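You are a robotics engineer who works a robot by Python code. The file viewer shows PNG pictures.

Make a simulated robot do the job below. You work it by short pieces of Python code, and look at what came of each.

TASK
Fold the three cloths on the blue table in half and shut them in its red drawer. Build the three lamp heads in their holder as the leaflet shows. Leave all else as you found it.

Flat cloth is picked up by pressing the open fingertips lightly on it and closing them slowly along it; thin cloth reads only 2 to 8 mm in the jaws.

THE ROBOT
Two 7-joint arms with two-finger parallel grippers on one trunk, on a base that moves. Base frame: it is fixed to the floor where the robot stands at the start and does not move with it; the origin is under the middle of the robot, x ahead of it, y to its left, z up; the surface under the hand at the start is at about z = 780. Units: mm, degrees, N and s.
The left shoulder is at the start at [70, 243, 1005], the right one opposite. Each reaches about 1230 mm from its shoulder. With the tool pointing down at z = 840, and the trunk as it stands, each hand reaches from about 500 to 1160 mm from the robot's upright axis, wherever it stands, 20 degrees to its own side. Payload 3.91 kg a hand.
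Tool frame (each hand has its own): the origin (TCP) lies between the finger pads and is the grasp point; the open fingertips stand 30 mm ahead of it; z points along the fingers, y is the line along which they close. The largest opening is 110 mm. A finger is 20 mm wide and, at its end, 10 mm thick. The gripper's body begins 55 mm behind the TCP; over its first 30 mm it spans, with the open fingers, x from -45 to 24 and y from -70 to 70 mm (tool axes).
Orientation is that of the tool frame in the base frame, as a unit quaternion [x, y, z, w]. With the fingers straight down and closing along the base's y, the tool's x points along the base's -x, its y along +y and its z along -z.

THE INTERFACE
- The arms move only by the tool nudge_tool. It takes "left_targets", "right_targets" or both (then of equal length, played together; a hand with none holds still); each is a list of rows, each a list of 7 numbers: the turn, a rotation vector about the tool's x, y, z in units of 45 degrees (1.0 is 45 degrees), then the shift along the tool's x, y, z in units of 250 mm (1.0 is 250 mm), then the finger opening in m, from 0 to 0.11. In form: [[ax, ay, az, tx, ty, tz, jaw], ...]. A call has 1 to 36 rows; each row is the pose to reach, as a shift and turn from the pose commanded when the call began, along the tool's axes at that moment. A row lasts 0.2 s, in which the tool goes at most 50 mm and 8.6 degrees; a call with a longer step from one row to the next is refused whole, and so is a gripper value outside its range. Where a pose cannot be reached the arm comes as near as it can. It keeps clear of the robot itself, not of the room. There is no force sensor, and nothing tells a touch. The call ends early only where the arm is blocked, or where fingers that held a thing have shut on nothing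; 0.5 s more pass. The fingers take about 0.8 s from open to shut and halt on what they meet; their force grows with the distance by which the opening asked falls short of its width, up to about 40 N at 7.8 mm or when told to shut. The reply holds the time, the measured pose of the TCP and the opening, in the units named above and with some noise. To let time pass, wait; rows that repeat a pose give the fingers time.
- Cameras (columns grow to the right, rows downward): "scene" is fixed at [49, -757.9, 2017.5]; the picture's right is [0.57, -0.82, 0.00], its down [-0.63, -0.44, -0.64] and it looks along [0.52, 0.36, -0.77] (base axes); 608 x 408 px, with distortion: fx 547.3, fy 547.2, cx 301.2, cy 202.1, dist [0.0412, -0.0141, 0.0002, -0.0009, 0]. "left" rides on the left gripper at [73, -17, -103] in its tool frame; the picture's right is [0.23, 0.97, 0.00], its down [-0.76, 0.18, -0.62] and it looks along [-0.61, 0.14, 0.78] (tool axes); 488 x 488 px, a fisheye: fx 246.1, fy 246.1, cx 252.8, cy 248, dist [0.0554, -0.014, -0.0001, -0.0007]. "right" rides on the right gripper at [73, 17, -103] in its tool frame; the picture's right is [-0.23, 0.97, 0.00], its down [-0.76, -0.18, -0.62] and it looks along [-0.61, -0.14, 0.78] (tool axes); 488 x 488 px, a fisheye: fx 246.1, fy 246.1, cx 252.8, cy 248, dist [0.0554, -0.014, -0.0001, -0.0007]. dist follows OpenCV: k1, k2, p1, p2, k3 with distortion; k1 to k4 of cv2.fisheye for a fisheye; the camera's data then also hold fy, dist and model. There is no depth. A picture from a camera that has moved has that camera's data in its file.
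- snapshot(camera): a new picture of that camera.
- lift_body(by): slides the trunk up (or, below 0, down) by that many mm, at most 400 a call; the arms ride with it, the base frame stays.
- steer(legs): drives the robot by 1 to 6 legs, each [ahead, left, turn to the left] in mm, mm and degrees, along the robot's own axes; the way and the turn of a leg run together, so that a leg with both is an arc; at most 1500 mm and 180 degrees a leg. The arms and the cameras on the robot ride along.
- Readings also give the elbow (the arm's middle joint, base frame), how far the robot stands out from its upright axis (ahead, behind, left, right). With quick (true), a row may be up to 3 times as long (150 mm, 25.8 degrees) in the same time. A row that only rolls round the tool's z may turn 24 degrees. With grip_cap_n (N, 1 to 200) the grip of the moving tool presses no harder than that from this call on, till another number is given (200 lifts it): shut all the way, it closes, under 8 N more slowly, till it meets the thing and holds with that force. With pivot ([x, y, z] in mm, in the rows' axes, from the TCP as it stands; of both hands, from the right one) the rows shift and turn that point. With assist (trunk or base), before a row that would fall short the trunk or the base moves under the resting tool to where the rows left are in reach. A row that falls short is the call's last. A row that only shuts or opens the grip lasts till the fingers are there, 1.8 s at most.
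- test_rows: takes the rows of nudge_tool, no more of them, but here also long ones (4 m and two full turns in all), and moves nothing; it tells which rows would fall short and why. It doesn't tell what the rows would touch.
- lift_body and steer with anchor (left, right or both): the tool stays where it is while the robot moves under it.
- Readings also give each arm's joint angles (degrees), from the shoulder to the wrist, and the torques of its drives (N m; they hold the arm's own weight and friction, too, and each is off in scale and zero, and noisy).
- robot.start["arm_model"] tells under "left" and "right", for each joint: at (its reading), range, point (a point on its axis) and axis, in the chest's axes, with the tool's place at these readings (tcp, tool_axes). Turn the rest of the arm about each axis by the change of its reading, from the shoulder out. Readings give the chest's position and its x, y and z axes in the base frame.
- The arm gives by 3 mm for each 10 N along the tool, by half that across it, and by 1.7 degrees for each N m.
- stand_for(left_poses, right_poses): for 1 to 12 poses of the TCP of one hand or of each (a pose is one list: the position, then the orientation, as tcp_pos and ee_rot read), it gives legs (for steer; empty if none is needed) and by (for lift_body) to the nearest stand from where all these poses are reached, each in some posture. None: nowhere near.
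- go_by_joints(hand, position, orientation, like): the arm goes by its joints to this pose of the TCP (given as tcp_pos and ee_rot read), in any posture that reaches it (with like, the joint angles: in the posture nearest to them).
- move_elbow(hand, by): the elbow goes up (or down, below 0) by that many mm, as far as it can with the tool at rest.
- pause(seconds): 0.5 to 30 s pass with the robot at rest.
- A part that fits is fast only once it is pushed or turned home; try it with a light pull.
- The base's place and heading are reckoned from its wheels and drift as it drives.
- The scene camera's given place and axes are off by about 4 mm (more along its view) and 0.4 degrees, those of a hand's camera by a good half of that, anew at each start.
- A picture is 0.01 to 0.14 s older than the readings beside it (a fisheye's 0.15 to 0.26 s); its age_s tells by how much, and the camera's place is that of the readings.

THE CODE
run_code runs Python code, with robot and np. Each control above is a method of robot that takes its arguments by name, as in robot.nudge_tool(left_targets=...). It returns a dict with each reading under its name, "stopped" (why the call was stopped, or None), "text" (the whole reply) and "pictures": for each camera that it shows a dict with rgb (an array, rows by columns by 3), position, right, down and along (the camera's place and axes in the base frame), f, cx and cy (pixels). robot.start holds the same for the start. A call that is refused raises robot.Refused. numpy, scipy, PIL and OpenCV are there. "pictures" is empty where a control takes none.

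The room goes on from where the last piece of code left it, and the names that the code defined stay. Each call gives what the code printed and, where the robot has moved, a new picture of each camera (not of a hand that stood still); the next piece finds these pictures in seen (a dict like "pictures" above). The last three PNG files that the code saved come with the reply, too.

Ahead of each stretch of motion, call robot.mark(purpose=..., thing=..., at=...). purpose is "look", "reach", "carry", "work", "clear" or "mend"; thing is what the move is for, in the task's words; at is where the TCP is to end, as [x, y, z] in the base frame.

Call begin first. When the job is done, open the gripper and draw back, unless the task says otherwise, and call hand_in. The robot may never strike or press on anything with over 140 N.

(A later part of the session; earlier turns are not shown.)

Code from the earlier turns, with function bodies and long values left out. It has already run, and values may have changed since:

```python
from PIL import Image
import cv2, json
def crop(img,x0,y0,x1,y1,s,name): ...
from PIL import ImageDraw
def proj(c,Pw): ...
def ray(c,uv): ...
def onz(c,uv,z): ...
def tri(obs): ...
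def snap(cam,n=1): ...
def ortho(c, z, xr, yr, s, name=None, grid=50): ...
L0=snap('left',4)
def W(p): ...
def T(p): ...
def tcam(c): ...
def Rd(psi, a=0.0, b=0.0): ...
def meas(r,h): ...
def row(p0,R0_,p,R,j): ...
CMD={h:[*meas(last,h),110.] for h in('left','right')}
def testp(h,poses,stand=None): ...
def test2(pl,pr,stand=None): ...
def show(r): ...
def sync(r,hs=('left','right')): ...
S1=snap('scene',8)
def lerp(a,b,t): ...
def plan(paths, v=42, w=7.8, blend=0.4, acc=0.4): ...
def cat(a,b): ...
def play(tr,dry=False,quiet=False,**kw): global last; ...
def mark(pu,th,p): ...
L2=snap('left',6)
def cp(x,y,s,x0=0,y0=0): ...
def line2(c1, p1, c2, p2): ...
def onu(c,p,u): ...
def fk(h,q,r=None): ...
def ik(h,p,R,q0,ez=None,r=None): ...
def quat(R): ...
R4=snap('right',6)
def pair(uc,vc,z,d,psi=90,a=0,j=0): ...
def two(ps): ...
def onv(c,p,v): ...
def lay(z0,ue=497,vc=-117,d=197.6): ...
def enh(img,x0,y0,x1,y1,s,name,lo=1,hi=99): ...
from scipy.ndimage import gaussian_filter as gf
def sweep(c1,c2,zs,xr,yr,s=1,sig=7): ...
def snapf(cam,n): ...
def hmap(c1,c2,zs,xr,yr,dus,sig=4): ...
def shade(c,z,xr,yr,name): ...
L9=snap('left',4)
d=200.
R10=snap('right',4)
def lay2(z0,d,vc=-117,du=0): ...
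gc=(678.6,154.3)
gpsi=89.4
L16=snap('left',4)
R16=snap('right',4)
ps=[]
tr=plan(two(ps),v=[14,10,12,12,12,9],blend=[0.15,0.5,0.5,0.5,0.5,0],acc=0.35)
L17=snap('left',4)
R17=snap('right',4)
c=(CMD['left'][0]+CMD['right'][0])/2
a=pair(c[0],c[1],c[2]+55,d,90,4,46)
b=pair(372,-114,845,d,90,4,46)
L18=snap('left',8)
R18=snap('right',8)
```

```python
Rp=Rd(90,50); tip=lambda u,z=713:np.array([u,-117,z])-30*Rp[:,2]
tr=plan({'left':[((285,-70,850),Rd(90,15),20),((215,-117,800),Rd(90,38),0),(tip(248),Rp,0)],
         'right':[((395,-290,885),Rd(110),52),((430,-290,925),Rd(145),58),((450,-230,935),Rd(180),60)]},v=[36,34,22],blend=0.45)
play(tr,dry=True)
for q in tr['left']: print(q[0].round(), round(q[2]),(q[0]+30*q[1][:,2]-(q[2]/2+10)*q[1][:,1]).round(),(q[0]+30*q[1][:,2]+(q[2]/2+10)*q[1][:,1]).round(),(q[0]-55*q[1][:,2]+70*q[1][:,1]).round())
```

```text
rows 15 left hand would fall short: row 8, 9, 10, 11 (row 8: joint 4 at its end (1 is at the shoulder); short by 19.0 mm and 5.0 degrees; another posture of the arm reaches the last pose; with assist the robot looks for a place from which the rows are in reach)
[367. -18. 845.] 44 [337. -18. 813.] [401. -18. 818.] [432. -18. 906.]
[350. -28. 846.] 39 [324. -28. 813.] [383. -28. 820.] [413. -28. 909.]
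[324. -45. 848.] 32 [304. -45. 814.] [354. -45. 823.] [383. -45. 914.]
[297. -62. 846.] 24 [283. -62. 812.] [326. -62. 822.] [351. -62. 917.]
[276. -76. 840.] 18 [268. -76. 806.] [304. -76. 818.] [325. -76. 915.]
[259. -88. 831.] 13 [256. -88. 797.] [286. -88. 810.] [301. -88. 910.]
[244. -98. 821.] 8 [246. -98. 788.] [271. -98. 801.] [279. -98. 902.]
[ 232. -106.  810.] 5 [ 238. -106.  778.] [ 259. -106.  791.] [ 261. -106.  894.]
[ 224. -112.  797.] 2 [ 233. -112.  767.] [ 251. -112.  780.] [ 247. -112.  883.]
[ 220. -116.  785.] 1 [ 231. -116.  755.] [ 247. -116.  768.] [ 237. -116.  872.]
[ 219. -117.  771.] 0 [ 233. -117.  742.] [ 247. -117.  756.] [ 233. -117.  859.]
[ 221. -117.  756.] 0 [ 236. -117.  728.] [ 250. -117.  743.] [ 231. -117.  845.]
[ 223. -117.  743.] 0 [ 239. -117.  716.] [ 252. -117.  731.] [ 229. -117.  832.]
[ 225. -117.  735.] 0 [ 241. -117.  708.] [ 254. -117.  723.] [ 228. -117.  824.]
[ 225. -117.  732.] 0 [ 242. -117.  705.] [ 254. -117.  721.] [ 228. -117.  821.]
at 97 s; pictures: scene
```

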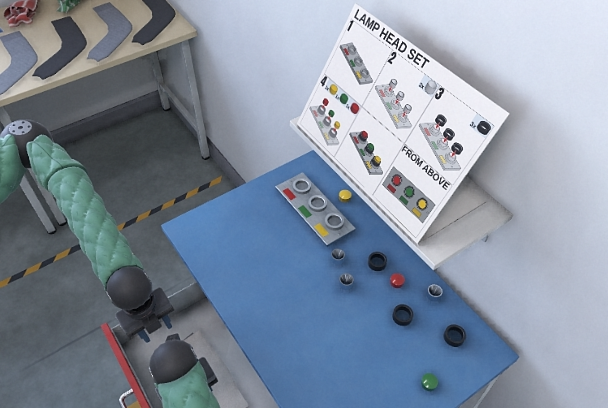

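```python
tip=lambda u,a,z=713:(np.array([u,-117,z])-30*Rd(90,a)[:,2],Rd(90,a),0)
tr=plan({'left':[((290,-75,845),Rd(90,8),20),((228,-117,805),Rd(90,16),0),tip(246,28)],
         'right':[((395,-290,885),Rd(110),52),((430,-290,925),Rd(145),58),((450,-230,935),Rd(180),60)]},v=[36,34,22],blend=0.45)
t=robot.test_rows(**{h+'_targets':[row(CMD[h][0],CMD[h][1],*q) for q in tr[h]] for h in tr})['text']; print(t)
for q in tr['left']: print(q[0].round(), round(q[2]),(q[0]+30*q[1][:,2]-(q[2]/2+10)*q[1][:,1]).round(),(q[0]+30*q[1][:,2]+(q[2]/2+10)*q[1][:,1]).round(),(q[0]-55*q[1][:,2]+70*q[1][:,1]).round())
if 'every row' in t:
    mark('reach','red drawer front',tip(246,28)[0]); r=play(tr)
    mark('work','red drawer',tip(524,50)[0])
    tr=plan({'left':[tip(275,30),tip(480,48),tip(522,50)]},v=[10,22,9],blend=0.3)
    play(tr,dry=True); r=play(tr)
```

```text
every row is in reach
[367. -18. 845.] 44 [337. -18. 813.] [401. -18. 817.] [433. -18. 905.]
[351. -29. 845.] 39 [324. -29. 813.] [383. -29. 818.] [416. -29. 906.]
[326. -48. 845.] 31 [304. -48. 812.] [355. -48. 818.] [390. -48. 907.]
[301. -66. 843.] 24 [284. -66. 810.] [327. -66. 816.] [363. -66. 907.]
[282. -80. 837.] 17 [268. -80. 804.] [305. -80. 811.] [342. -80. 903.]
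[267. -91. 830.] 12 [256. -91. 797.] [288. -91. 803.] [325. -91. 897.]
[ 254. -100.  821.] 8 [ 246. -100.  789.] [ 274. -100.  795.] [ 310. -100.  890.]
[ 243. -107.  812.] 5 [ 238. -107.  780.] [ 262. -107.  786.] [ 297. -107.  883.]
[ 235. -113.  802.] 2 [ 233. -113.  770.] [ 254. -113.  776.] [ 286. -113.  874.]
[ 231. -116.  790.] 1 [ 231. -116.  758.] [ 250. -116.  765.] [ 279. -116.  864.]
[ 230. -117.  777.] 0 [ 231. -117.  745.] [ 250. -117.  752.] [ 275. -117.  853.]
[ 231. -117.  763.] 0 [ 233. -117.  731.] [ 252. -117.  739.] [ 272. -117.  841.]
[ 231. -117.  750.] 0 [ 235. -117.  719.] [ 253. -117.  727.] [ 270. -117.  830.]
[ 232. -117.  742.] 0 [ 237. -117.  711.] [ 254. -117.  720.] [ 268. -117.  823.]
[ 232. -117.  739.] 0 [ 237. -117.  708.] [ 255. -117.  718.] [ 268. -117.  821.]
rows 15
stopped: None clock 100.7 base [-212.3, -9.6, -19.8] chest z 1084.1
left [ 231.4 -117.6  739. ] err [-0.5 -0.6 -0.5] rot 0.1 jaw 0.0 q [82.2, 18.6, -111.2, 141.0, 43.4, -98.0, 35.4] elb [ 389.  305. 1000.] tq [39.02, -0.69, 13.41, 7.32, -0.38, -0.59, 0.31]
right [ 450.6 -230.3  935.2] err [ 0.6 -0.3  0.2] rot 0.35 jaw 60.0 q [91.0, 47.9, -85.6, 121.4, -87.0, 94.1, -106.1] elb [ 269. -696. 1095.] tq [42.75, 1.69, 19.09, 0.9, 0.0, -0.27, -0.14]
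rows 20 every row is in reach
rows 20
stopped: None clock 105.0 base [-212.3, -9.6, -19.8] chest z 1083.2
left [ 494.7 -118.1  729.5] err [-4.3 -1.1 -2.8] rot 1.09 jaw 0.0 q [88.5, 22.7, -115.5, 119.3, 26.2, -82.5, 22.7] elb [ 383.  344. 1055.] tq [56.66, 4.26, 21.17, -3.58, -3.19, -2.27, 0.37]
right [ 450.6 -230.5  935.4] err [ 0.6 -0.5  0.4] rot 0.24 jaw 60.0 q [91.1, 47.9, -85.6, 121.4, -86.9, 94.1, -106.0] elb [ 268. -696. 1094.] tq [41.48, 0.72, 18.72, 0.79, -0.01, -0.27, -0.06]
at 105 s; pictures: scene, right, left
```

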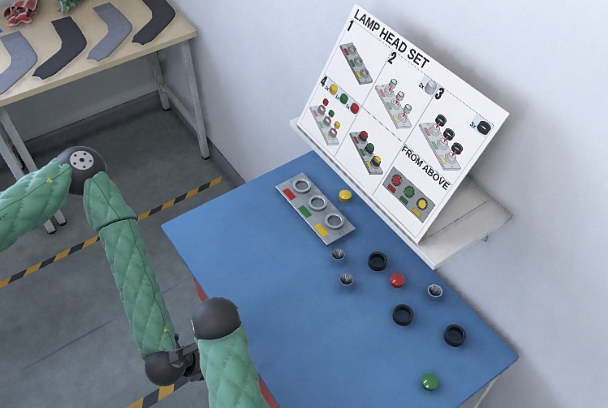

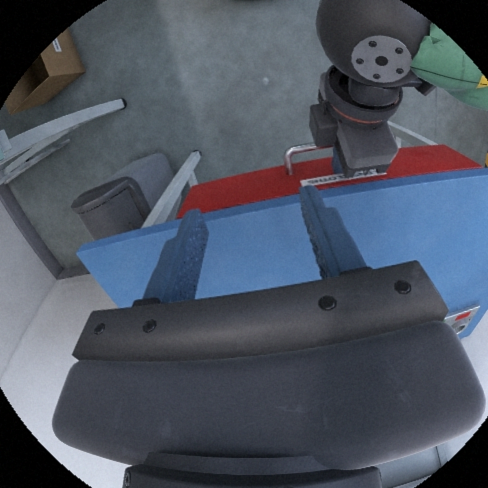

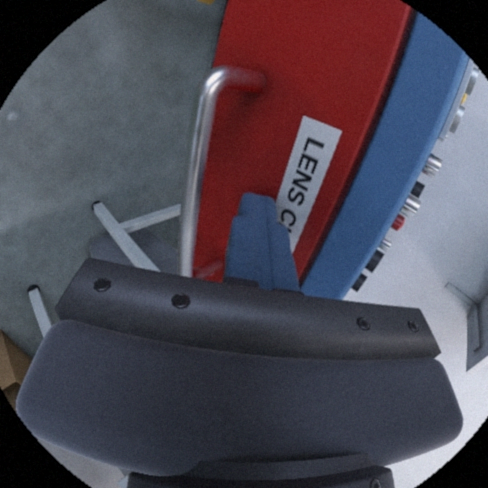

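```python
r=play({'left':[tip(u,50) for u in(526,530,533,535)]})
S19=snap('scene',6); L19=snap('left',4)
for q in[(205,130),(195,200),(190,240)]: pass
def barline(c,u):
    P=proj(tcam(c),np.array([[u,v,685] for v in(-70,-90,-110,-130,-150,-170)])); return P
im=Image.fromarray(L19['rgb']).resize((488*3,488*3),Image.BICUBIC); D=ImageDraw.Draw(im)
for x,y in barline(L19,495.7): D.ellipse([(x+.5)*3-3,(y+.5)*3-3,(x+.5)*3+3,(y+.5)*3+3],fill=(0,255,0))
im.crop((400,100,1200,900)).save('a.png')
```

```text
rows 4
stopped: None clock 106.0 base [-212.4, -9.5, -19.8] chest z 1083.1
left [ 501.7 -118.   729.7] err [-10.3  -1.   -2.6] rot 1.48 jaw 0.0 q [88.5, 22.9, -115.2, 118.4, 26.7, -81.5, 21.9] elb [ 383.  345. 1055.] tq [63.23, 7.23, 24.63, -11.37, -5.26, -2.49, 0.32]
right [ 449.8 -230.6  935.6] err [-0.2 -0.6  0.6] rot 0.24 jaw 60.0 q [91.1, 47.9, -85.6, 121.4, -86.9, 94.1, -106.0] elb [ 268. -696. 1094.] tq [42.93, 0.79, 18.95, 0.06, 0.2, -0.35, -0.09]
at 106 s; pictures: scene, left, a.png
```

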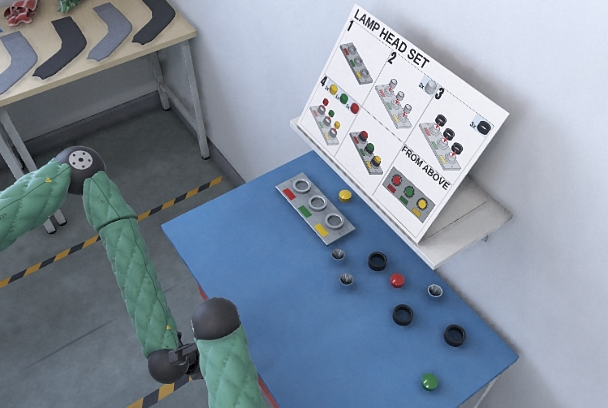

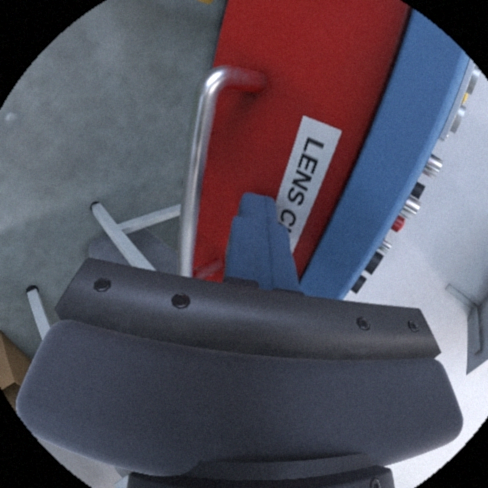

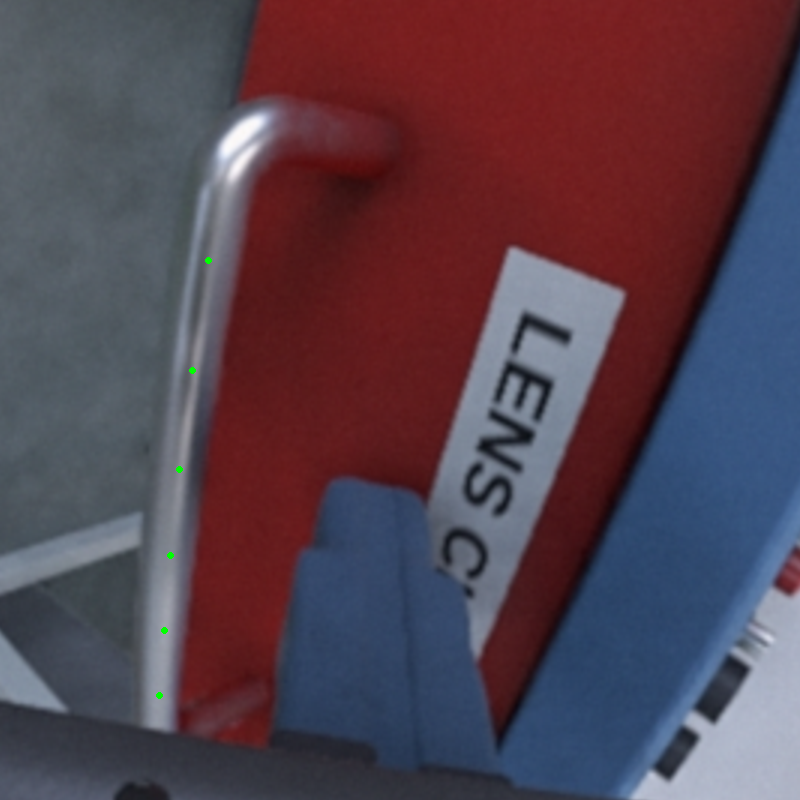

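```python
tr=plan({'left':[((445,-110,765),Rd(90,52),30),((405,0,850),Rd(90,60),90),((400,60,870),Rd(90,62),110)]},v=[22,36,36],blend=0.45)
t=robot.test_rows(left_targets=[row(CMD['left'][0],CMD['left'][1],*q) for q in tr['left']])['text']; print(t)
for q in tr['left']: print(q[0].round(), round(q[2]),(q[0]+30*q[1][:,2]-(q[2]/2+10)*q[1][:,1]).round(),(q[0]+30*q[1][:,2]+(q[2]/2+10)*q[1][:,1]).round(),(q[0]-55*q[1][:,2]-70*q[1][:,1]).round())
```

```text
left hand would fall short: row 12 (row 12: joint 4 at its end (1 is at the shoulder); short by 5.0 mm and 0.0 degrees; the last pose is in reach with the trunk moved by 50.0 mm; with assist the robot looks for a place from which the rows are in reach)
[ 508. -117.  734.] 2 [ 525. -117.  707.] [ 538. -117.  723.] [ 421. -117.  716.]
[ 498. -116.  739.] 6 [ 512. -116.  710.] [ 529. -116.  730.] [ 411. -116.  720.]
[ 480. -114.  748.] 14 [ 493. -114.  716.] [ 514. -114.  742.] [ 394. -114.  728.]
[ 462. -109.  759.] 24 [ 472. -109.  723.] [ 499. -109.  757.] [ 375. -109.  738.]
[445. -95. 774.] 36 [452. -95. 734.] [486. -95. 778.] [359. -95. 751.]
[433. -74. 792.] 49 [437. -74. 747.] [477. -74. 803.] [347. -74. 767.]
[423. -49. 812.] 63 [425. -49. 761.] [471. -49. 831.] [338. -49. 784.]
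[414. -22. 832.] 77 [414. -22. 775.] [465. -22. 858.] [330. -22. 801.]
[406.   6. 850.] 91 [404.   6. 787.] [460.   6. 883.] [323.   6. 817.]
[402.  35. 862.] 102 [399.  35. 794.] [458.  35. 901.] [320.  35. 827.]
[401.  54. 868.] 108 [397.  54. 797.] [457.  54. 910.] [319.  54. 832.]
[400.  60. 870.] 110 [396.  60. 799.] [457.  60. 913.] [319.  60. 834.]
at 106 s; pictures: scene
```

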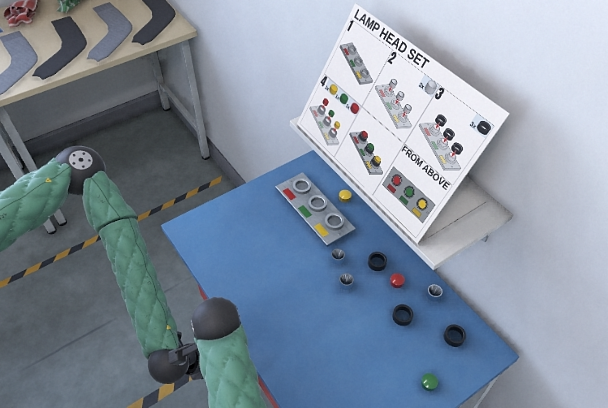

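```python
tr=plan({'left':[((450,-110,763),Rd(90,52),30),((418,0,855),Rd(90,56),70),((416,60,875),Rd(90,58),84)]},v=[22,36,36],blend=0.45)
t=robot.test_rows(left_targets=[row(CMD['left'][0],CMD['left'][1],*q) for q in tr['left']])['text']; print(t)
if 'every row' in t:
    mark('clear','red drawer',(416,60,875)); r=play(tr)
    S20=snap('scene',6)
    mark('reach','reflector',(740,-150,935))
    r=robot.steer(legs=[[290,78,0]]); last=r; sync(r); show(r)
```

```text
every row is in reach
rows 12
stopped: None clock 108.9 base [-212.3, -9.6, -19.8] chest z 1084.5
left [415.7  59.7 874.6] err [-0.3 -0.3 -0.4] rot 0.2 jaw 82.5 q [100.9, 46.2, -118.4, 143.2, 19.7, -86.1, 19.0] elb [ 265.  533. 1143.] tq [36.38, -2.62, 13.06, 3.42, -0.76, -0.5, 0.22]
right [ 450.7 -229.6  935.2] err [0.7 0.4 0.2] rot 0.35 jaw 60.0 q [91.0, 48.0, -85.6, 121.4, -87.0, 94.0, -106.1] elb [ 268. -697. 1095.] tq [42.97, 1.29, 18.58, 0.41, 0.3, -0.14, -0.09]
stopped: None clock 112.2 base [81.6, -35.5, -20.0] chest z 1084.5
left [698.7 136.4 875.3] err [0. 0. 0.] rot 0.0 jaw 82.5 q [100.9, 46.3, -118.4, 143.3, 19.7, -86.2, 19.0] elb [ 549.  610. 1143.] tq [35.57, -4.54, 13.1, 3.38, -0.7, -0.52, 0.23]
right [ 732.9 -153.9  936.1] err [0. 0. 0.] rot 0.0 jaw 60.0 q [91.0, 48.0, -85.6, 121.5, -87.0, 94.0, -106.1] elb [ 550. -622. 1095.] tq [43.41, -0.44, 18.85, 0.13, 0.0, -0.31, -0.19]
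at 112 s; pictures: scene, right, left
```

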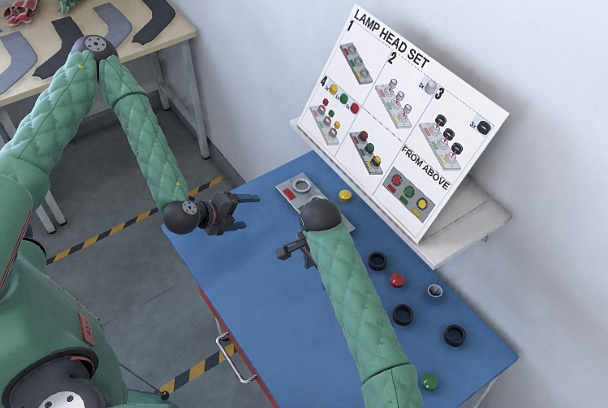

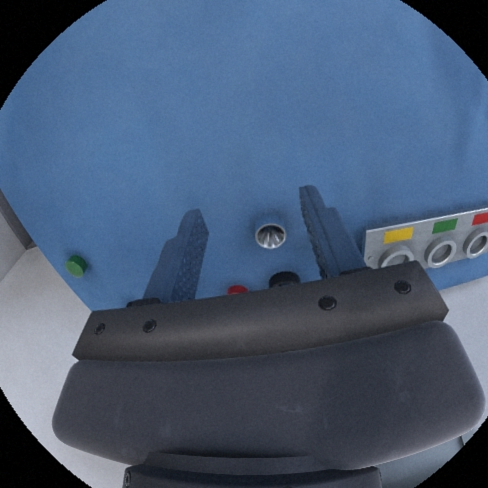

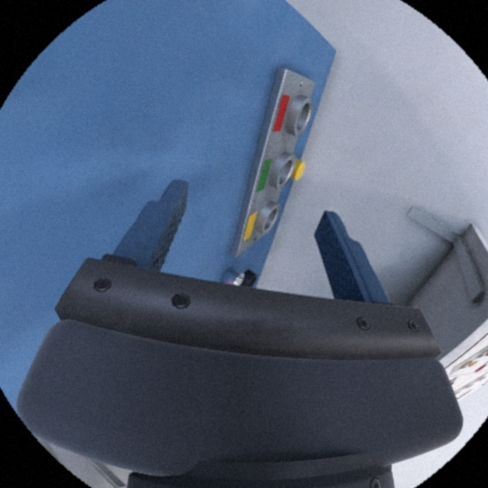

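```python
L21=snap('left',10); R21=snap('right',10); S21=snap('scene',6)
crop(L21['rgb'],380,180,488,420,5,'a.png')
crop(S1['rgb'],400,160,540,290,7,'b.png')
for z in(900,950,1000,1050,1100,1150,1200):
    print(z,[T(onz(S1,np.array(q,float),z)).round()[:2] for q in[(513,215),(434,266),(290,121)]])
crop(S1['rgb'],270,90,340,160,10,'c.png')
```

```text
900 [array([1261., -287.]), array([ 984., -285.]), array([991., 342.])]
950 [array([1218., -306.]), array([ 954., -304.]), array([960., 295.])]
1000 [array([1175., -324.]), array([ 924., -322.]), array([930., 249.])]
1050 [array([1133., -342.]), array([ 893., -340.]), array([899., 203.])]
1100 [array([1090., -360.]), array([ 863., -359.]), array([869., 156.])]
1150 [array([1047., -379.]), array([ 833., -377.]), array([838., 110.])]
1200 [array([1004., -397.]), array([ 802., -395.]), array([807.,  63.])]
at 112 s; pictures: a.png, b.png, c.png
```

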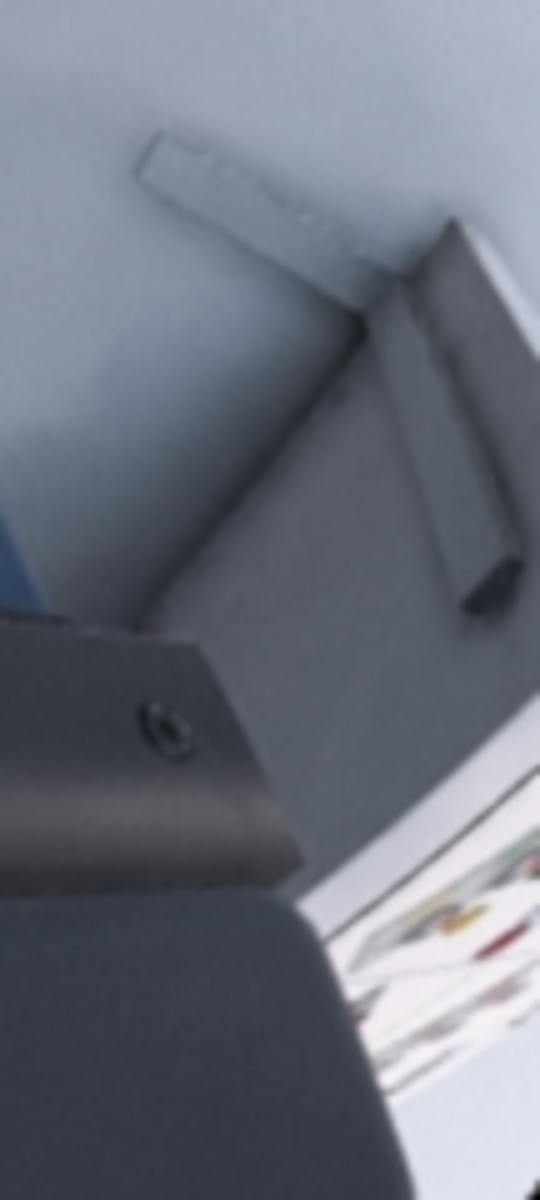

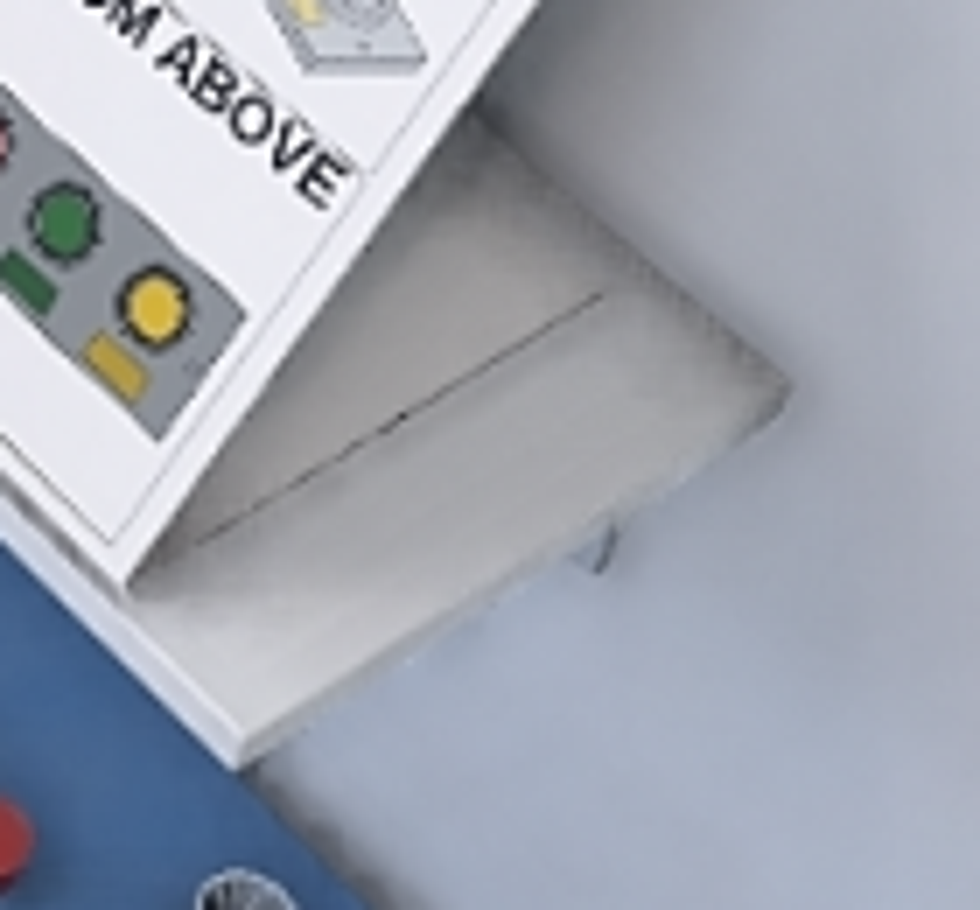

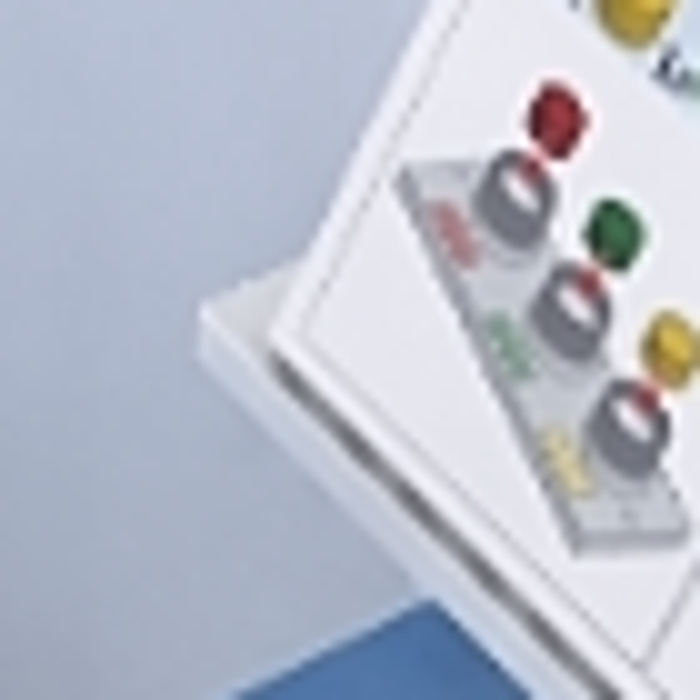

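```python
for q in[(298,905),(420,797),(535,696)]:
    print('front bottom edge',line2(S1,cp(235,770,7,400,160),L21,cp(*q,5,380,180)),line2(S1,cp(203,350,10,270,90),L21,cp(*q,5,380,180)))
print('front top',[T(onz(S1,cp(240,748,7,400,160),z)).round() for z in(1110,1120,1130)])
for q in[(452,220),(365,318),(140,625)]: print('back bottom',line2(S1,cp(782,405,7,400,160),L21,cp(*q,5,380,180)))
for u in(1065,1075):
    print('bracket',[onu(L21,cp(*q,5,380,180),u).round() for q in[(160,133),(138,175),(400,275),(365,318),(452,220)]])
for z in(1085,1095): print([T(onz(L21,cp(*q,5,380,180),z)).round() for q in[(520,557),(463,608)]])
print(onu(S1,cp(598,572,7,400,160),1060))
Rw=last; 
crop(S21['rgb'],150,170,400,330,5,'a.png')
print(fk('right',last['right_joint angles'])[2].round(), fk('left',last['left_joint angles'])[2].round())
```

```text
front bottom edge [ 846.55611502 1115.31054403] [ 849.98775011 1118.13693212]
front bottom edge [ 847.51615382 1113.70682684] [ 850.96750497 1116.51570828]
front bottom edge [ 847.11152343 1114.38275026] [ 850.55455882 1117.19902017]
front top [array([ 856., -363., 1110.]), array([ 850., -366., 1120.]), array([ 844., -370., 1130.])]
back bottom [1068.2257532  1116.08702643]
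back bottom [1072.39474952 1111.15366885]
back bottom [1067.66947574 1116.74529413]
bracket [array([1065.,   97., 1002.]), array([1065.,   79., 1003.]), array([1065.,   98., 1110.]), array([1065.,   77., 1108.]), array([1065.,  126., 1115.])]
bracket [array([1075.,   95., 1004.]), array([1075.,   76., 1005.]), array([1075.,   96., 1114.]), array([1075.,   74., 1112.]), array([1075.,  125., 1119.])]
[array([ 850.,  114., 1085.]), array([ 853.,   95., 1085.])]
[array([ 865.,  108., 1095.]), array([ 868.,   88., 1095.])]
[1060.         -341.46273409 1006.31262018]
[[ 160. -155. 1086.]
 [ 160. -242. 1086.]
 [ 269. -362. 1088.]
 [ 551. -617. 1097.]
 [ 631. -475. 1110.]
 [ 725. -149. 1132.]
 [ 725. -150. 1077.]] [[ 159.  157. 1085.]
 [ 158.  243. 1084.]
 [ 268.  361. 1105.]
 [ 550.  613. 1140.]
 [ 568.  461. 1084.]
 [ 530.  140.  979.]
 [ 577.  140.  950.]]
at 112 s; pictures: a.png
```

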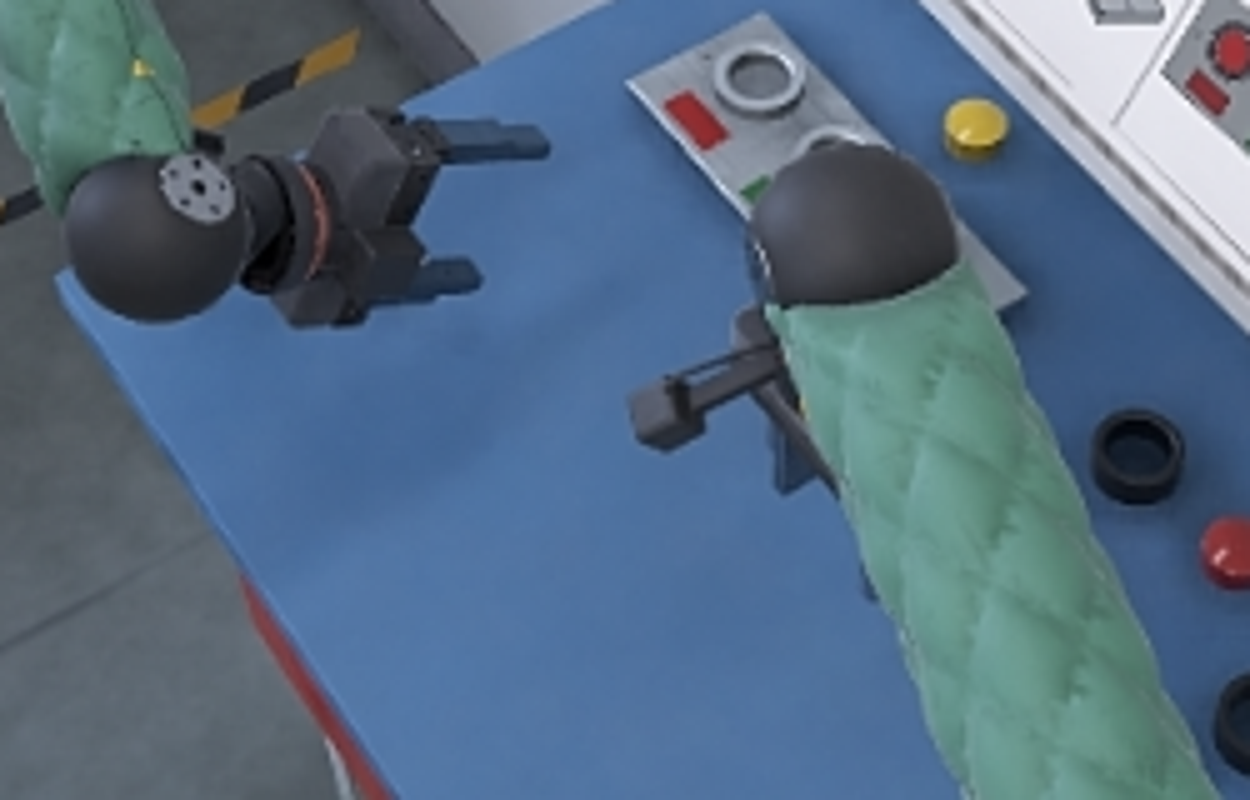

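```python
def pin(c,P,half,n=500,name=None,circles=(),gain=1.0,up=(0,0,1)):
    # virtual pinhole view from camera c centred on table-frame point P; half = half width in mm at P
    t=tcam(c); P=np.array(P,float); d=P-t['position']; dist=np.linalg.norm(d); f=d/dist
    upv=np.array(up,float); 
    if abs(f@upv)>0.97: upv=np.array([1.,0,0])
    rt=np.cross(f,upv); rt/=np.linalg.norm(rt); dn=np.cross(f,rt)
    g=(np.arange(n)-(n-1)/2)/(n/2)*half
    Q=P+g[None,:,None]*rt+g[:,None,None]*dn
    uv=proj(t,Q).astype(np.float32); im=cv2.remap(c['rgb'].astype(np.float32),uv[...,0],uv[...,1],cv2.INTER_CUBIC)
    im=np.clip(255*(np.clip(im,0,255)/255)**(1/gain),0,255).astype(np.uint8)
    I=Image.fromarray(im); D=ImageDraw.Draw(I)
    for (u,v,z,rr) in circles:
        for a in np.linspace(0,2*np.pi,48,endpoint=False):
            X=np.array([u+rr*np.cos(a),v+rr*np.sin(a),z])-t['position']; X=X*dist/(X@f)
            x=X@rt/half*n/2+(n-1)/2; y=X@dn/half*n/2+(n-1)/2; D.ellipse([x-1,y-1,x+1,y+1],fill=(0,255,0))
    if name: I.save(name)
    return np.array(I)
def sheet(ims,name,cols=3):
    while len(ims)%cols: ims=ims+[np.zeros_like(ims[0])]
    Image.fromarray(np.vstack([np.hstack(ims[i:i+cols]) for i in range(0,len(ims),cols)])).save(name)
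sheet([pin(R10,(830,-466,795),40,400),pin(R4,(835,-150,795),40,400),pin(R21,(835,-150,795),40,400),
       pin(R4,(888,-302,795),40,400,gain=2),pin(L9,(888,-302,795),40,400,gain=2),pin(L2,(835,-150,795),40,400),
       pin(L21,(918,183,800),40,400),pin(R21,(918,22,800),40,400),pin(L0,(918,22,800),40,400)],'a.png')
# leaflet, rectified
src=np.float32([[355.5,3.5],[509,113],[417.5,244],[296.5,124]]); dst=np.float32([[0,0],[1400,0],[1400,1100],[0,1100]])
Image.fromarray(cv2.warpPerspective(S1['rgb'],cv2.getPerspectiveTransform(src,dst),(1400,1100),flags=cv2.INTER_CUBIC)).save('b.png')
```

```text
at 112 s; pictures: a.png, b.png
```

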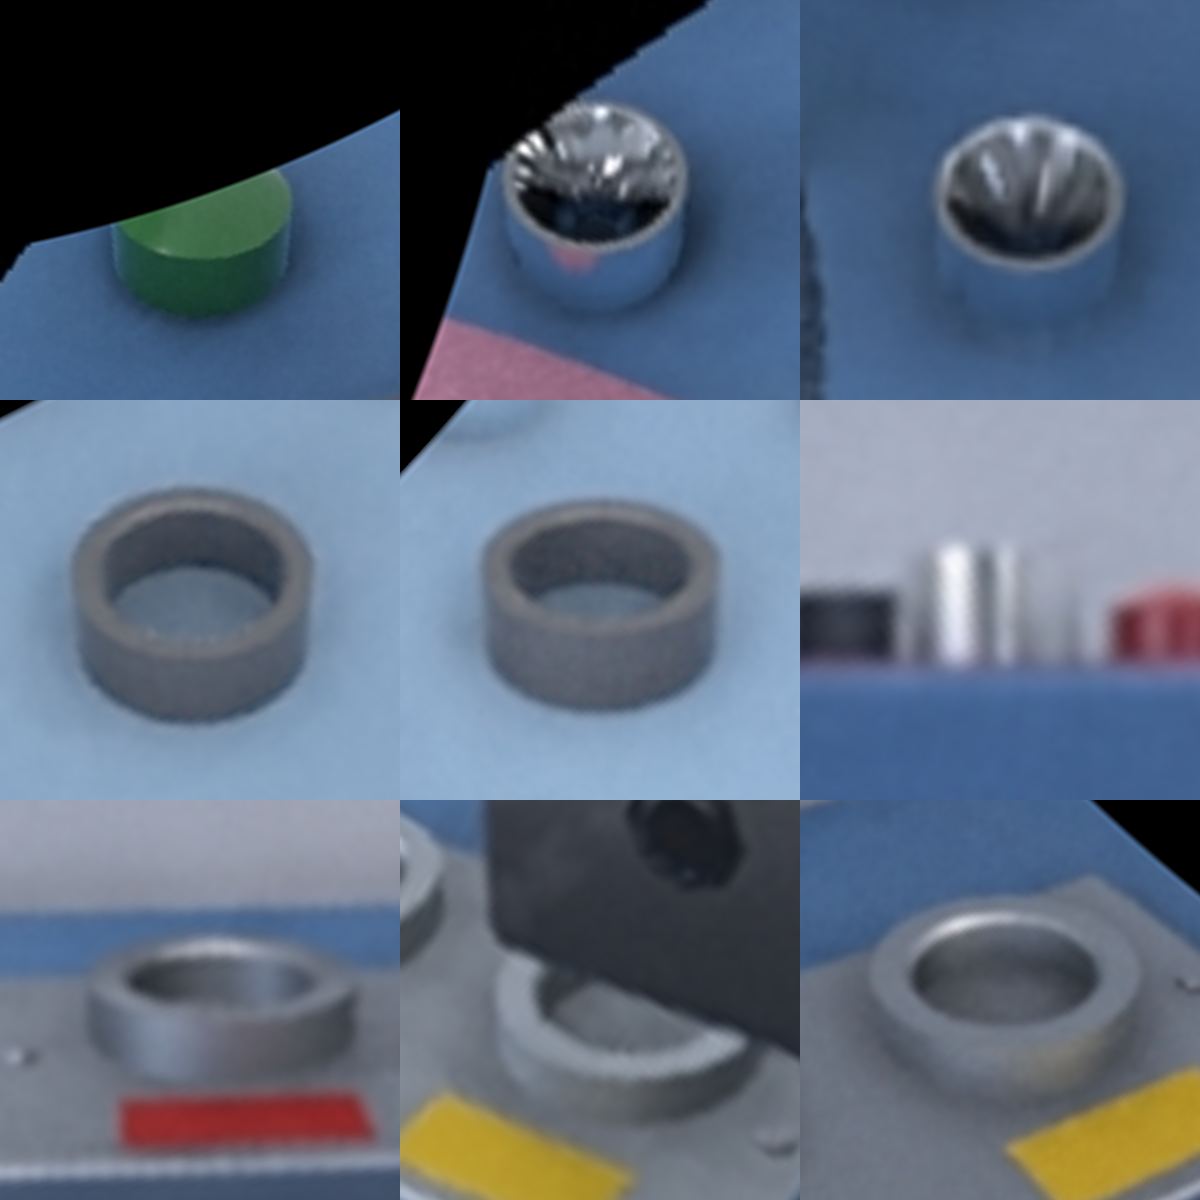

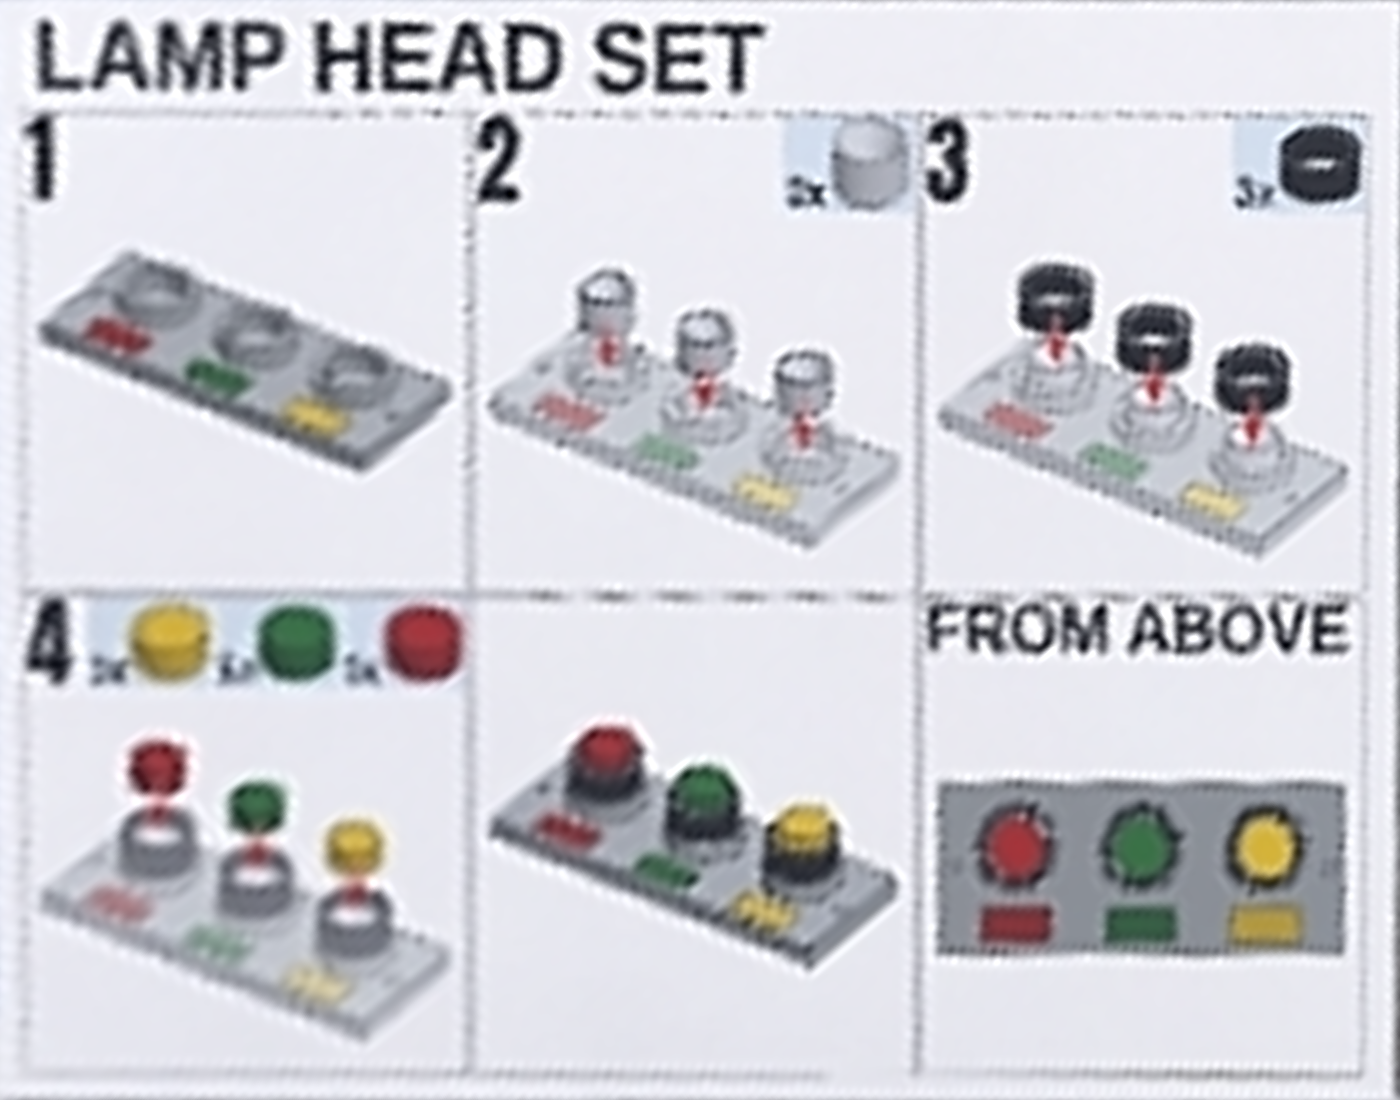

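```python
from scipy.ndimage import map_coordinates as mc
from scipy.optimize import minimize
def prep(c):
    if '_g' not in c:
        a=np.sqrt(c['rgb'].astype(float)+4); c['_g']=[gf(a[...,k],0.6) for k in range(3)]
    return c['_g']
def edge(c,u,v,z,rr,angs=None,cap=1.2):
    t=tcam(c); a=np.radians(np.arange(0,360,4) if angs is None else angs)
    P=lambda a:np.stack([u+rr*np.cos(a),v+rr*np.sin(a),np.full_like(a,z)],-1)
    p=proj(t,P(a)); tg=proj(t,P(a+0.01))-p; n=np.stack([tg[:,1],-tg[:,0]],-1); n/=np.linalg.norm(n,axis=1,keepdims=True)
    s=0
    for g in prep(c):
        A=p+n*0.5;B=p-n*0.5; s=s+(mc(g,[A[:,1],A[:,0]],order=3,prefilter=False)-mc(g,[B[:,1],B[:,0]],order=3,prefilter=False))**2
    s=np.sqrt(s); return np.mean(np.sqrt(s))
def fit(f,x0,step):
    x0=np.array(x0,float); sim=[x0]+[x0+np.eye(len(x0))[i]*step[i] for i in range(len(x0))]
    s=minimize(lambda x:-f(x),x0,method='Nelder-Mead',options=dict(initial_simplex=sim,xatol=0.02,fatol=1e-5,maxiter=1500)); return s.x,-s.fun
ortho(tcam(R21),805,(790,990),(-200,240),2.6,'a.png',grid=20)
ortho(tcam(S20),805,(790,1050),(-500,240),1.7,'b.png',grid=20)
ortho(tcam(L21),805,(790,990),(-200,240),2.6,'c.png',grid=20)
print(tcam(R21)['position'],tcam(L21)['position'])
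```

```text
[ 661.74021271 -136.28723669 1038.9       ] [602.62228423 209.45393895 914.4       ]
at 112 s; pictures: a.png, b.png, c.png
```

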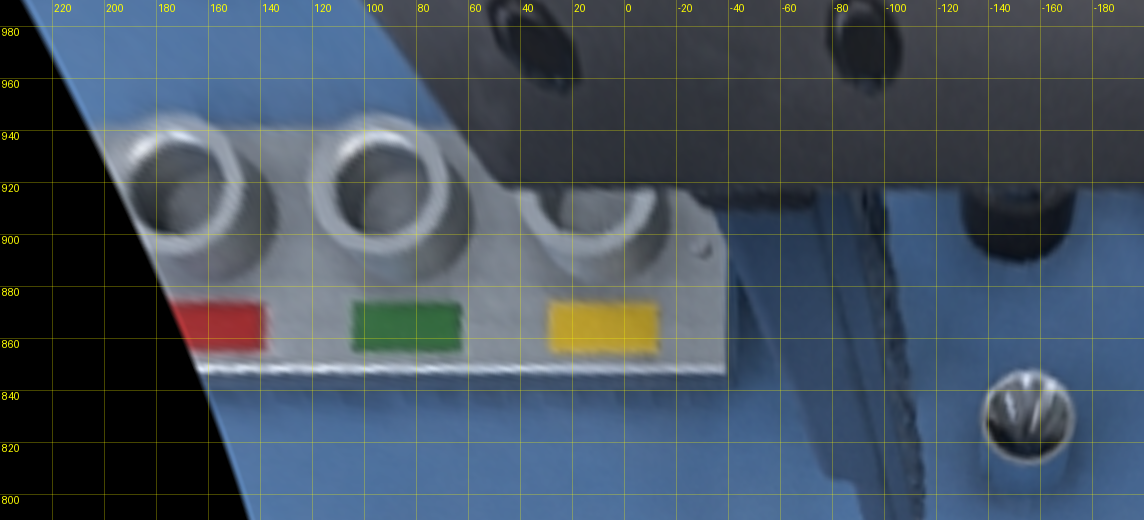

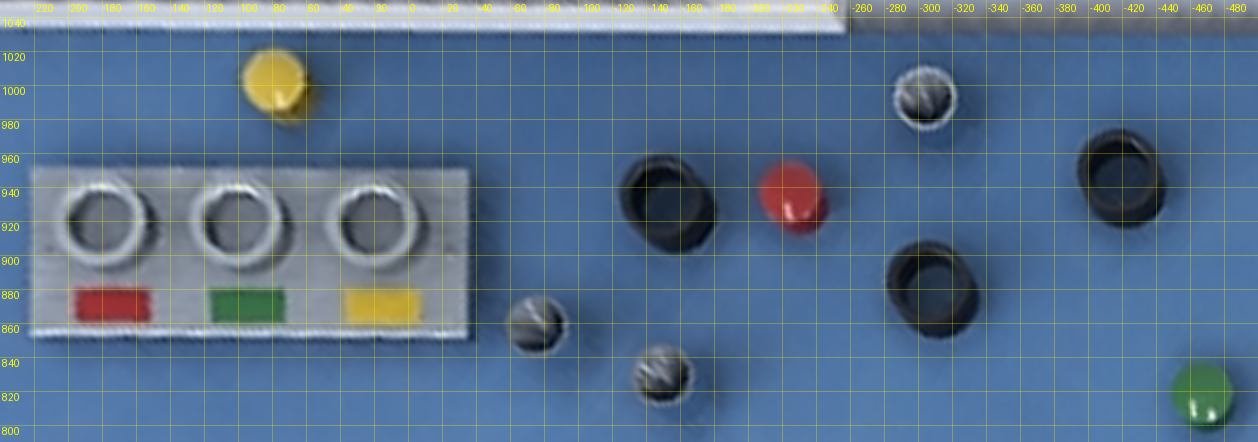

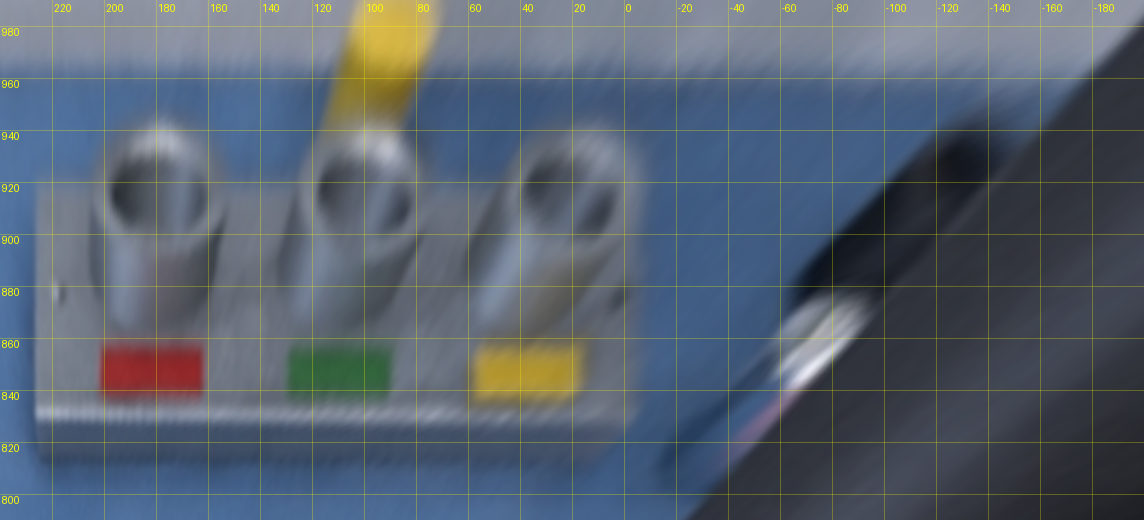

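```python
RA=Rd(0,22)
def G(u,v,z,j=None,R=None):
    R=RA if R is None else R
    return (np.array([u+3,v,z])-30*R[:,2],R,j)
def tipof(r,h='right'):
    p,R=meas(r,h); return p+30*R[:,2]-[3,0,0]
def wristcheck(tr):
    m=1e9
    for p,R,j in tr['right']:
        w=p-190*R[:,2]
        dd=lambda u0,v0,v1,z0:np.linalg.norm([max(u0-w[0],0),max(v0-w[1],w[1]-v1,0),max(z0-w[2],0)])-45
        m=min(m,dd(843,-370,130,1114),dd(875,72,102,1103),dd(875,-348,-315,1103))
    return round(m,1)
tr=plan({'right':[((752,-154,905),Rd(90,10),58),G(830,-155,828,56)]},v=30,w=8.2,blend=0.5)
print(wristcheck(tr)); play(tr,dry=True)
mark('reach','reflector',G(830,-155,828)[0]); r=play(tr)
Ra=snap('right',8)
ortho(tcam(Ra),805,(790,870),(-195,-115),10,'a.png',grid=10); print(tcam(Ra)['position'])
```

```text
64.5
rows 25 every row is in reach
rows 25
stopped: None clock 117.6 base [81.4, -35.5, -20.0] chest z 1084.3
left [699.2 136.3 874.6] err [ 0.6 -0.1 -0.7] rot 0.11 jaw 82.5 q [100.9, 46.3, -118.4, 143.2, 19.7, -86.1, 18.9] elb [ 549.  610. 1143.] tq [36.01, -3.91, 13.54, 3.48, -0.76, -0.57, 0.26]
right [ 822.  -155.3  855.4] err [ 0.3 -0.3 -0.4] rot 0.1 jaw 57.0 q [77.8, 47.1, -80.9, 119.2, -118.5, 86.8, 71.3] elb [ 548. -615. 1007.] tq [43.72, 5.8, 19.01, 3.35, -0.34, -0.16, -0.25]
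[ 852.75390394 -172.01985153  977.9       ]
at 118 s; pictures: scene, right, a.png
```

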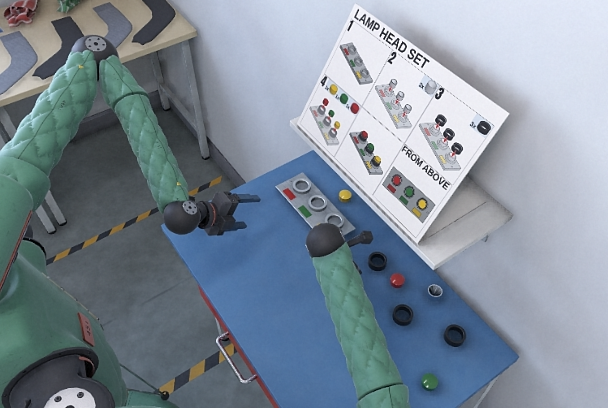

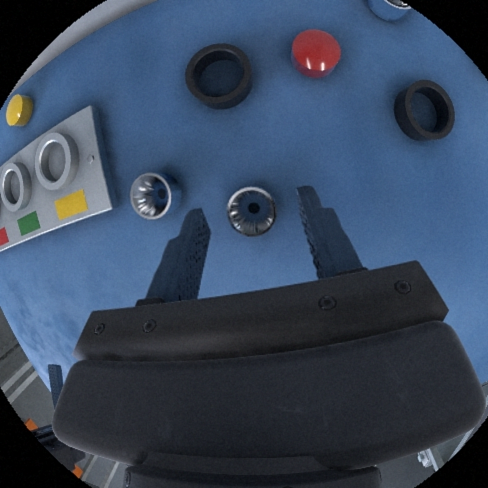

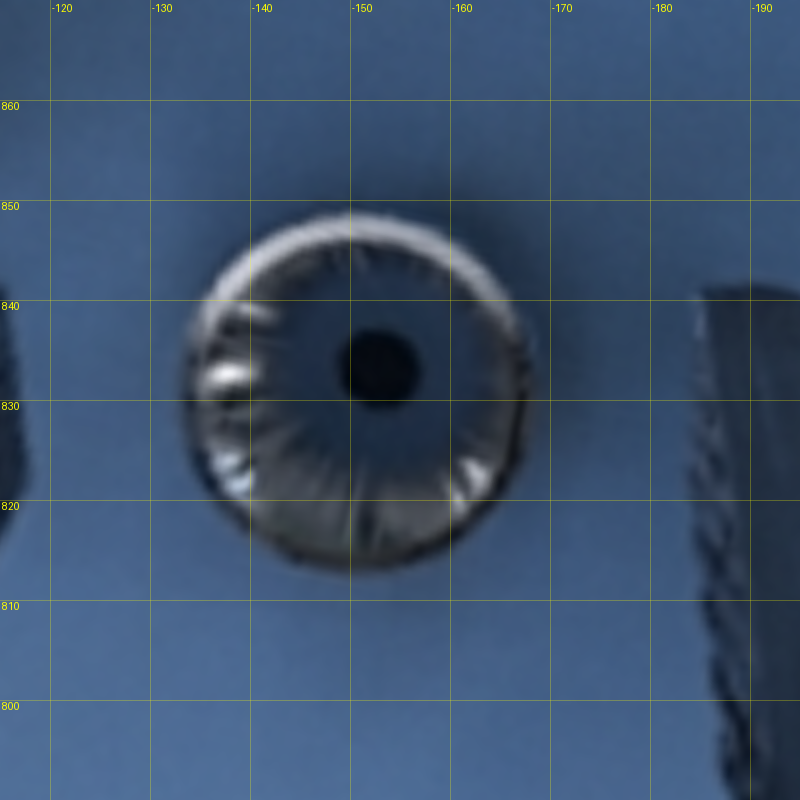

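```python
sheet([pin(Ra,(880,0,790),50,500,up=(1,0,0)),pin(R21,(880,0,790),50,500,up=(1,0,0)),pin(Ra,(920,18,797),40,500),
       pin(Ra,(861,-77,792),30,500),pin(Ra,(884,-305,790),35,500,gain=2),pin(Ra,(1003,75,790),35,500)],'a.png')
crop(Ra['rgb'],170,170,340,260,8,'b.png')
def tool2px(c,r,P,h='right'):
    p,R=meas(r,h); return proj(tcam(c),p+np.array(P,float)@R.T)
print([ (P,((tool2px(Ra,last,P)-[170,170]+0.5)*8).round()) for P in[(10,28.5,30),(-10,28.5,30),(10,-28.5,30),(-10,-28.5,30),(10,38.5,30),(10,-38.5,30)]])
```

```text
[((10, 28.5, 30), array([1023.,  148.])), ((-10, 28.5, 30), array([1056.,  375.])), ((10, -28.5, 30), array([286., 303.])), ((-10, -28.5, 30), array([366., 509.])), ((10, 38.5, 30), array([1156.,  124.])), ((10, -38.5, 30), array([167., 331.]))]
at 118 s; pictures: a.png, b.png
```

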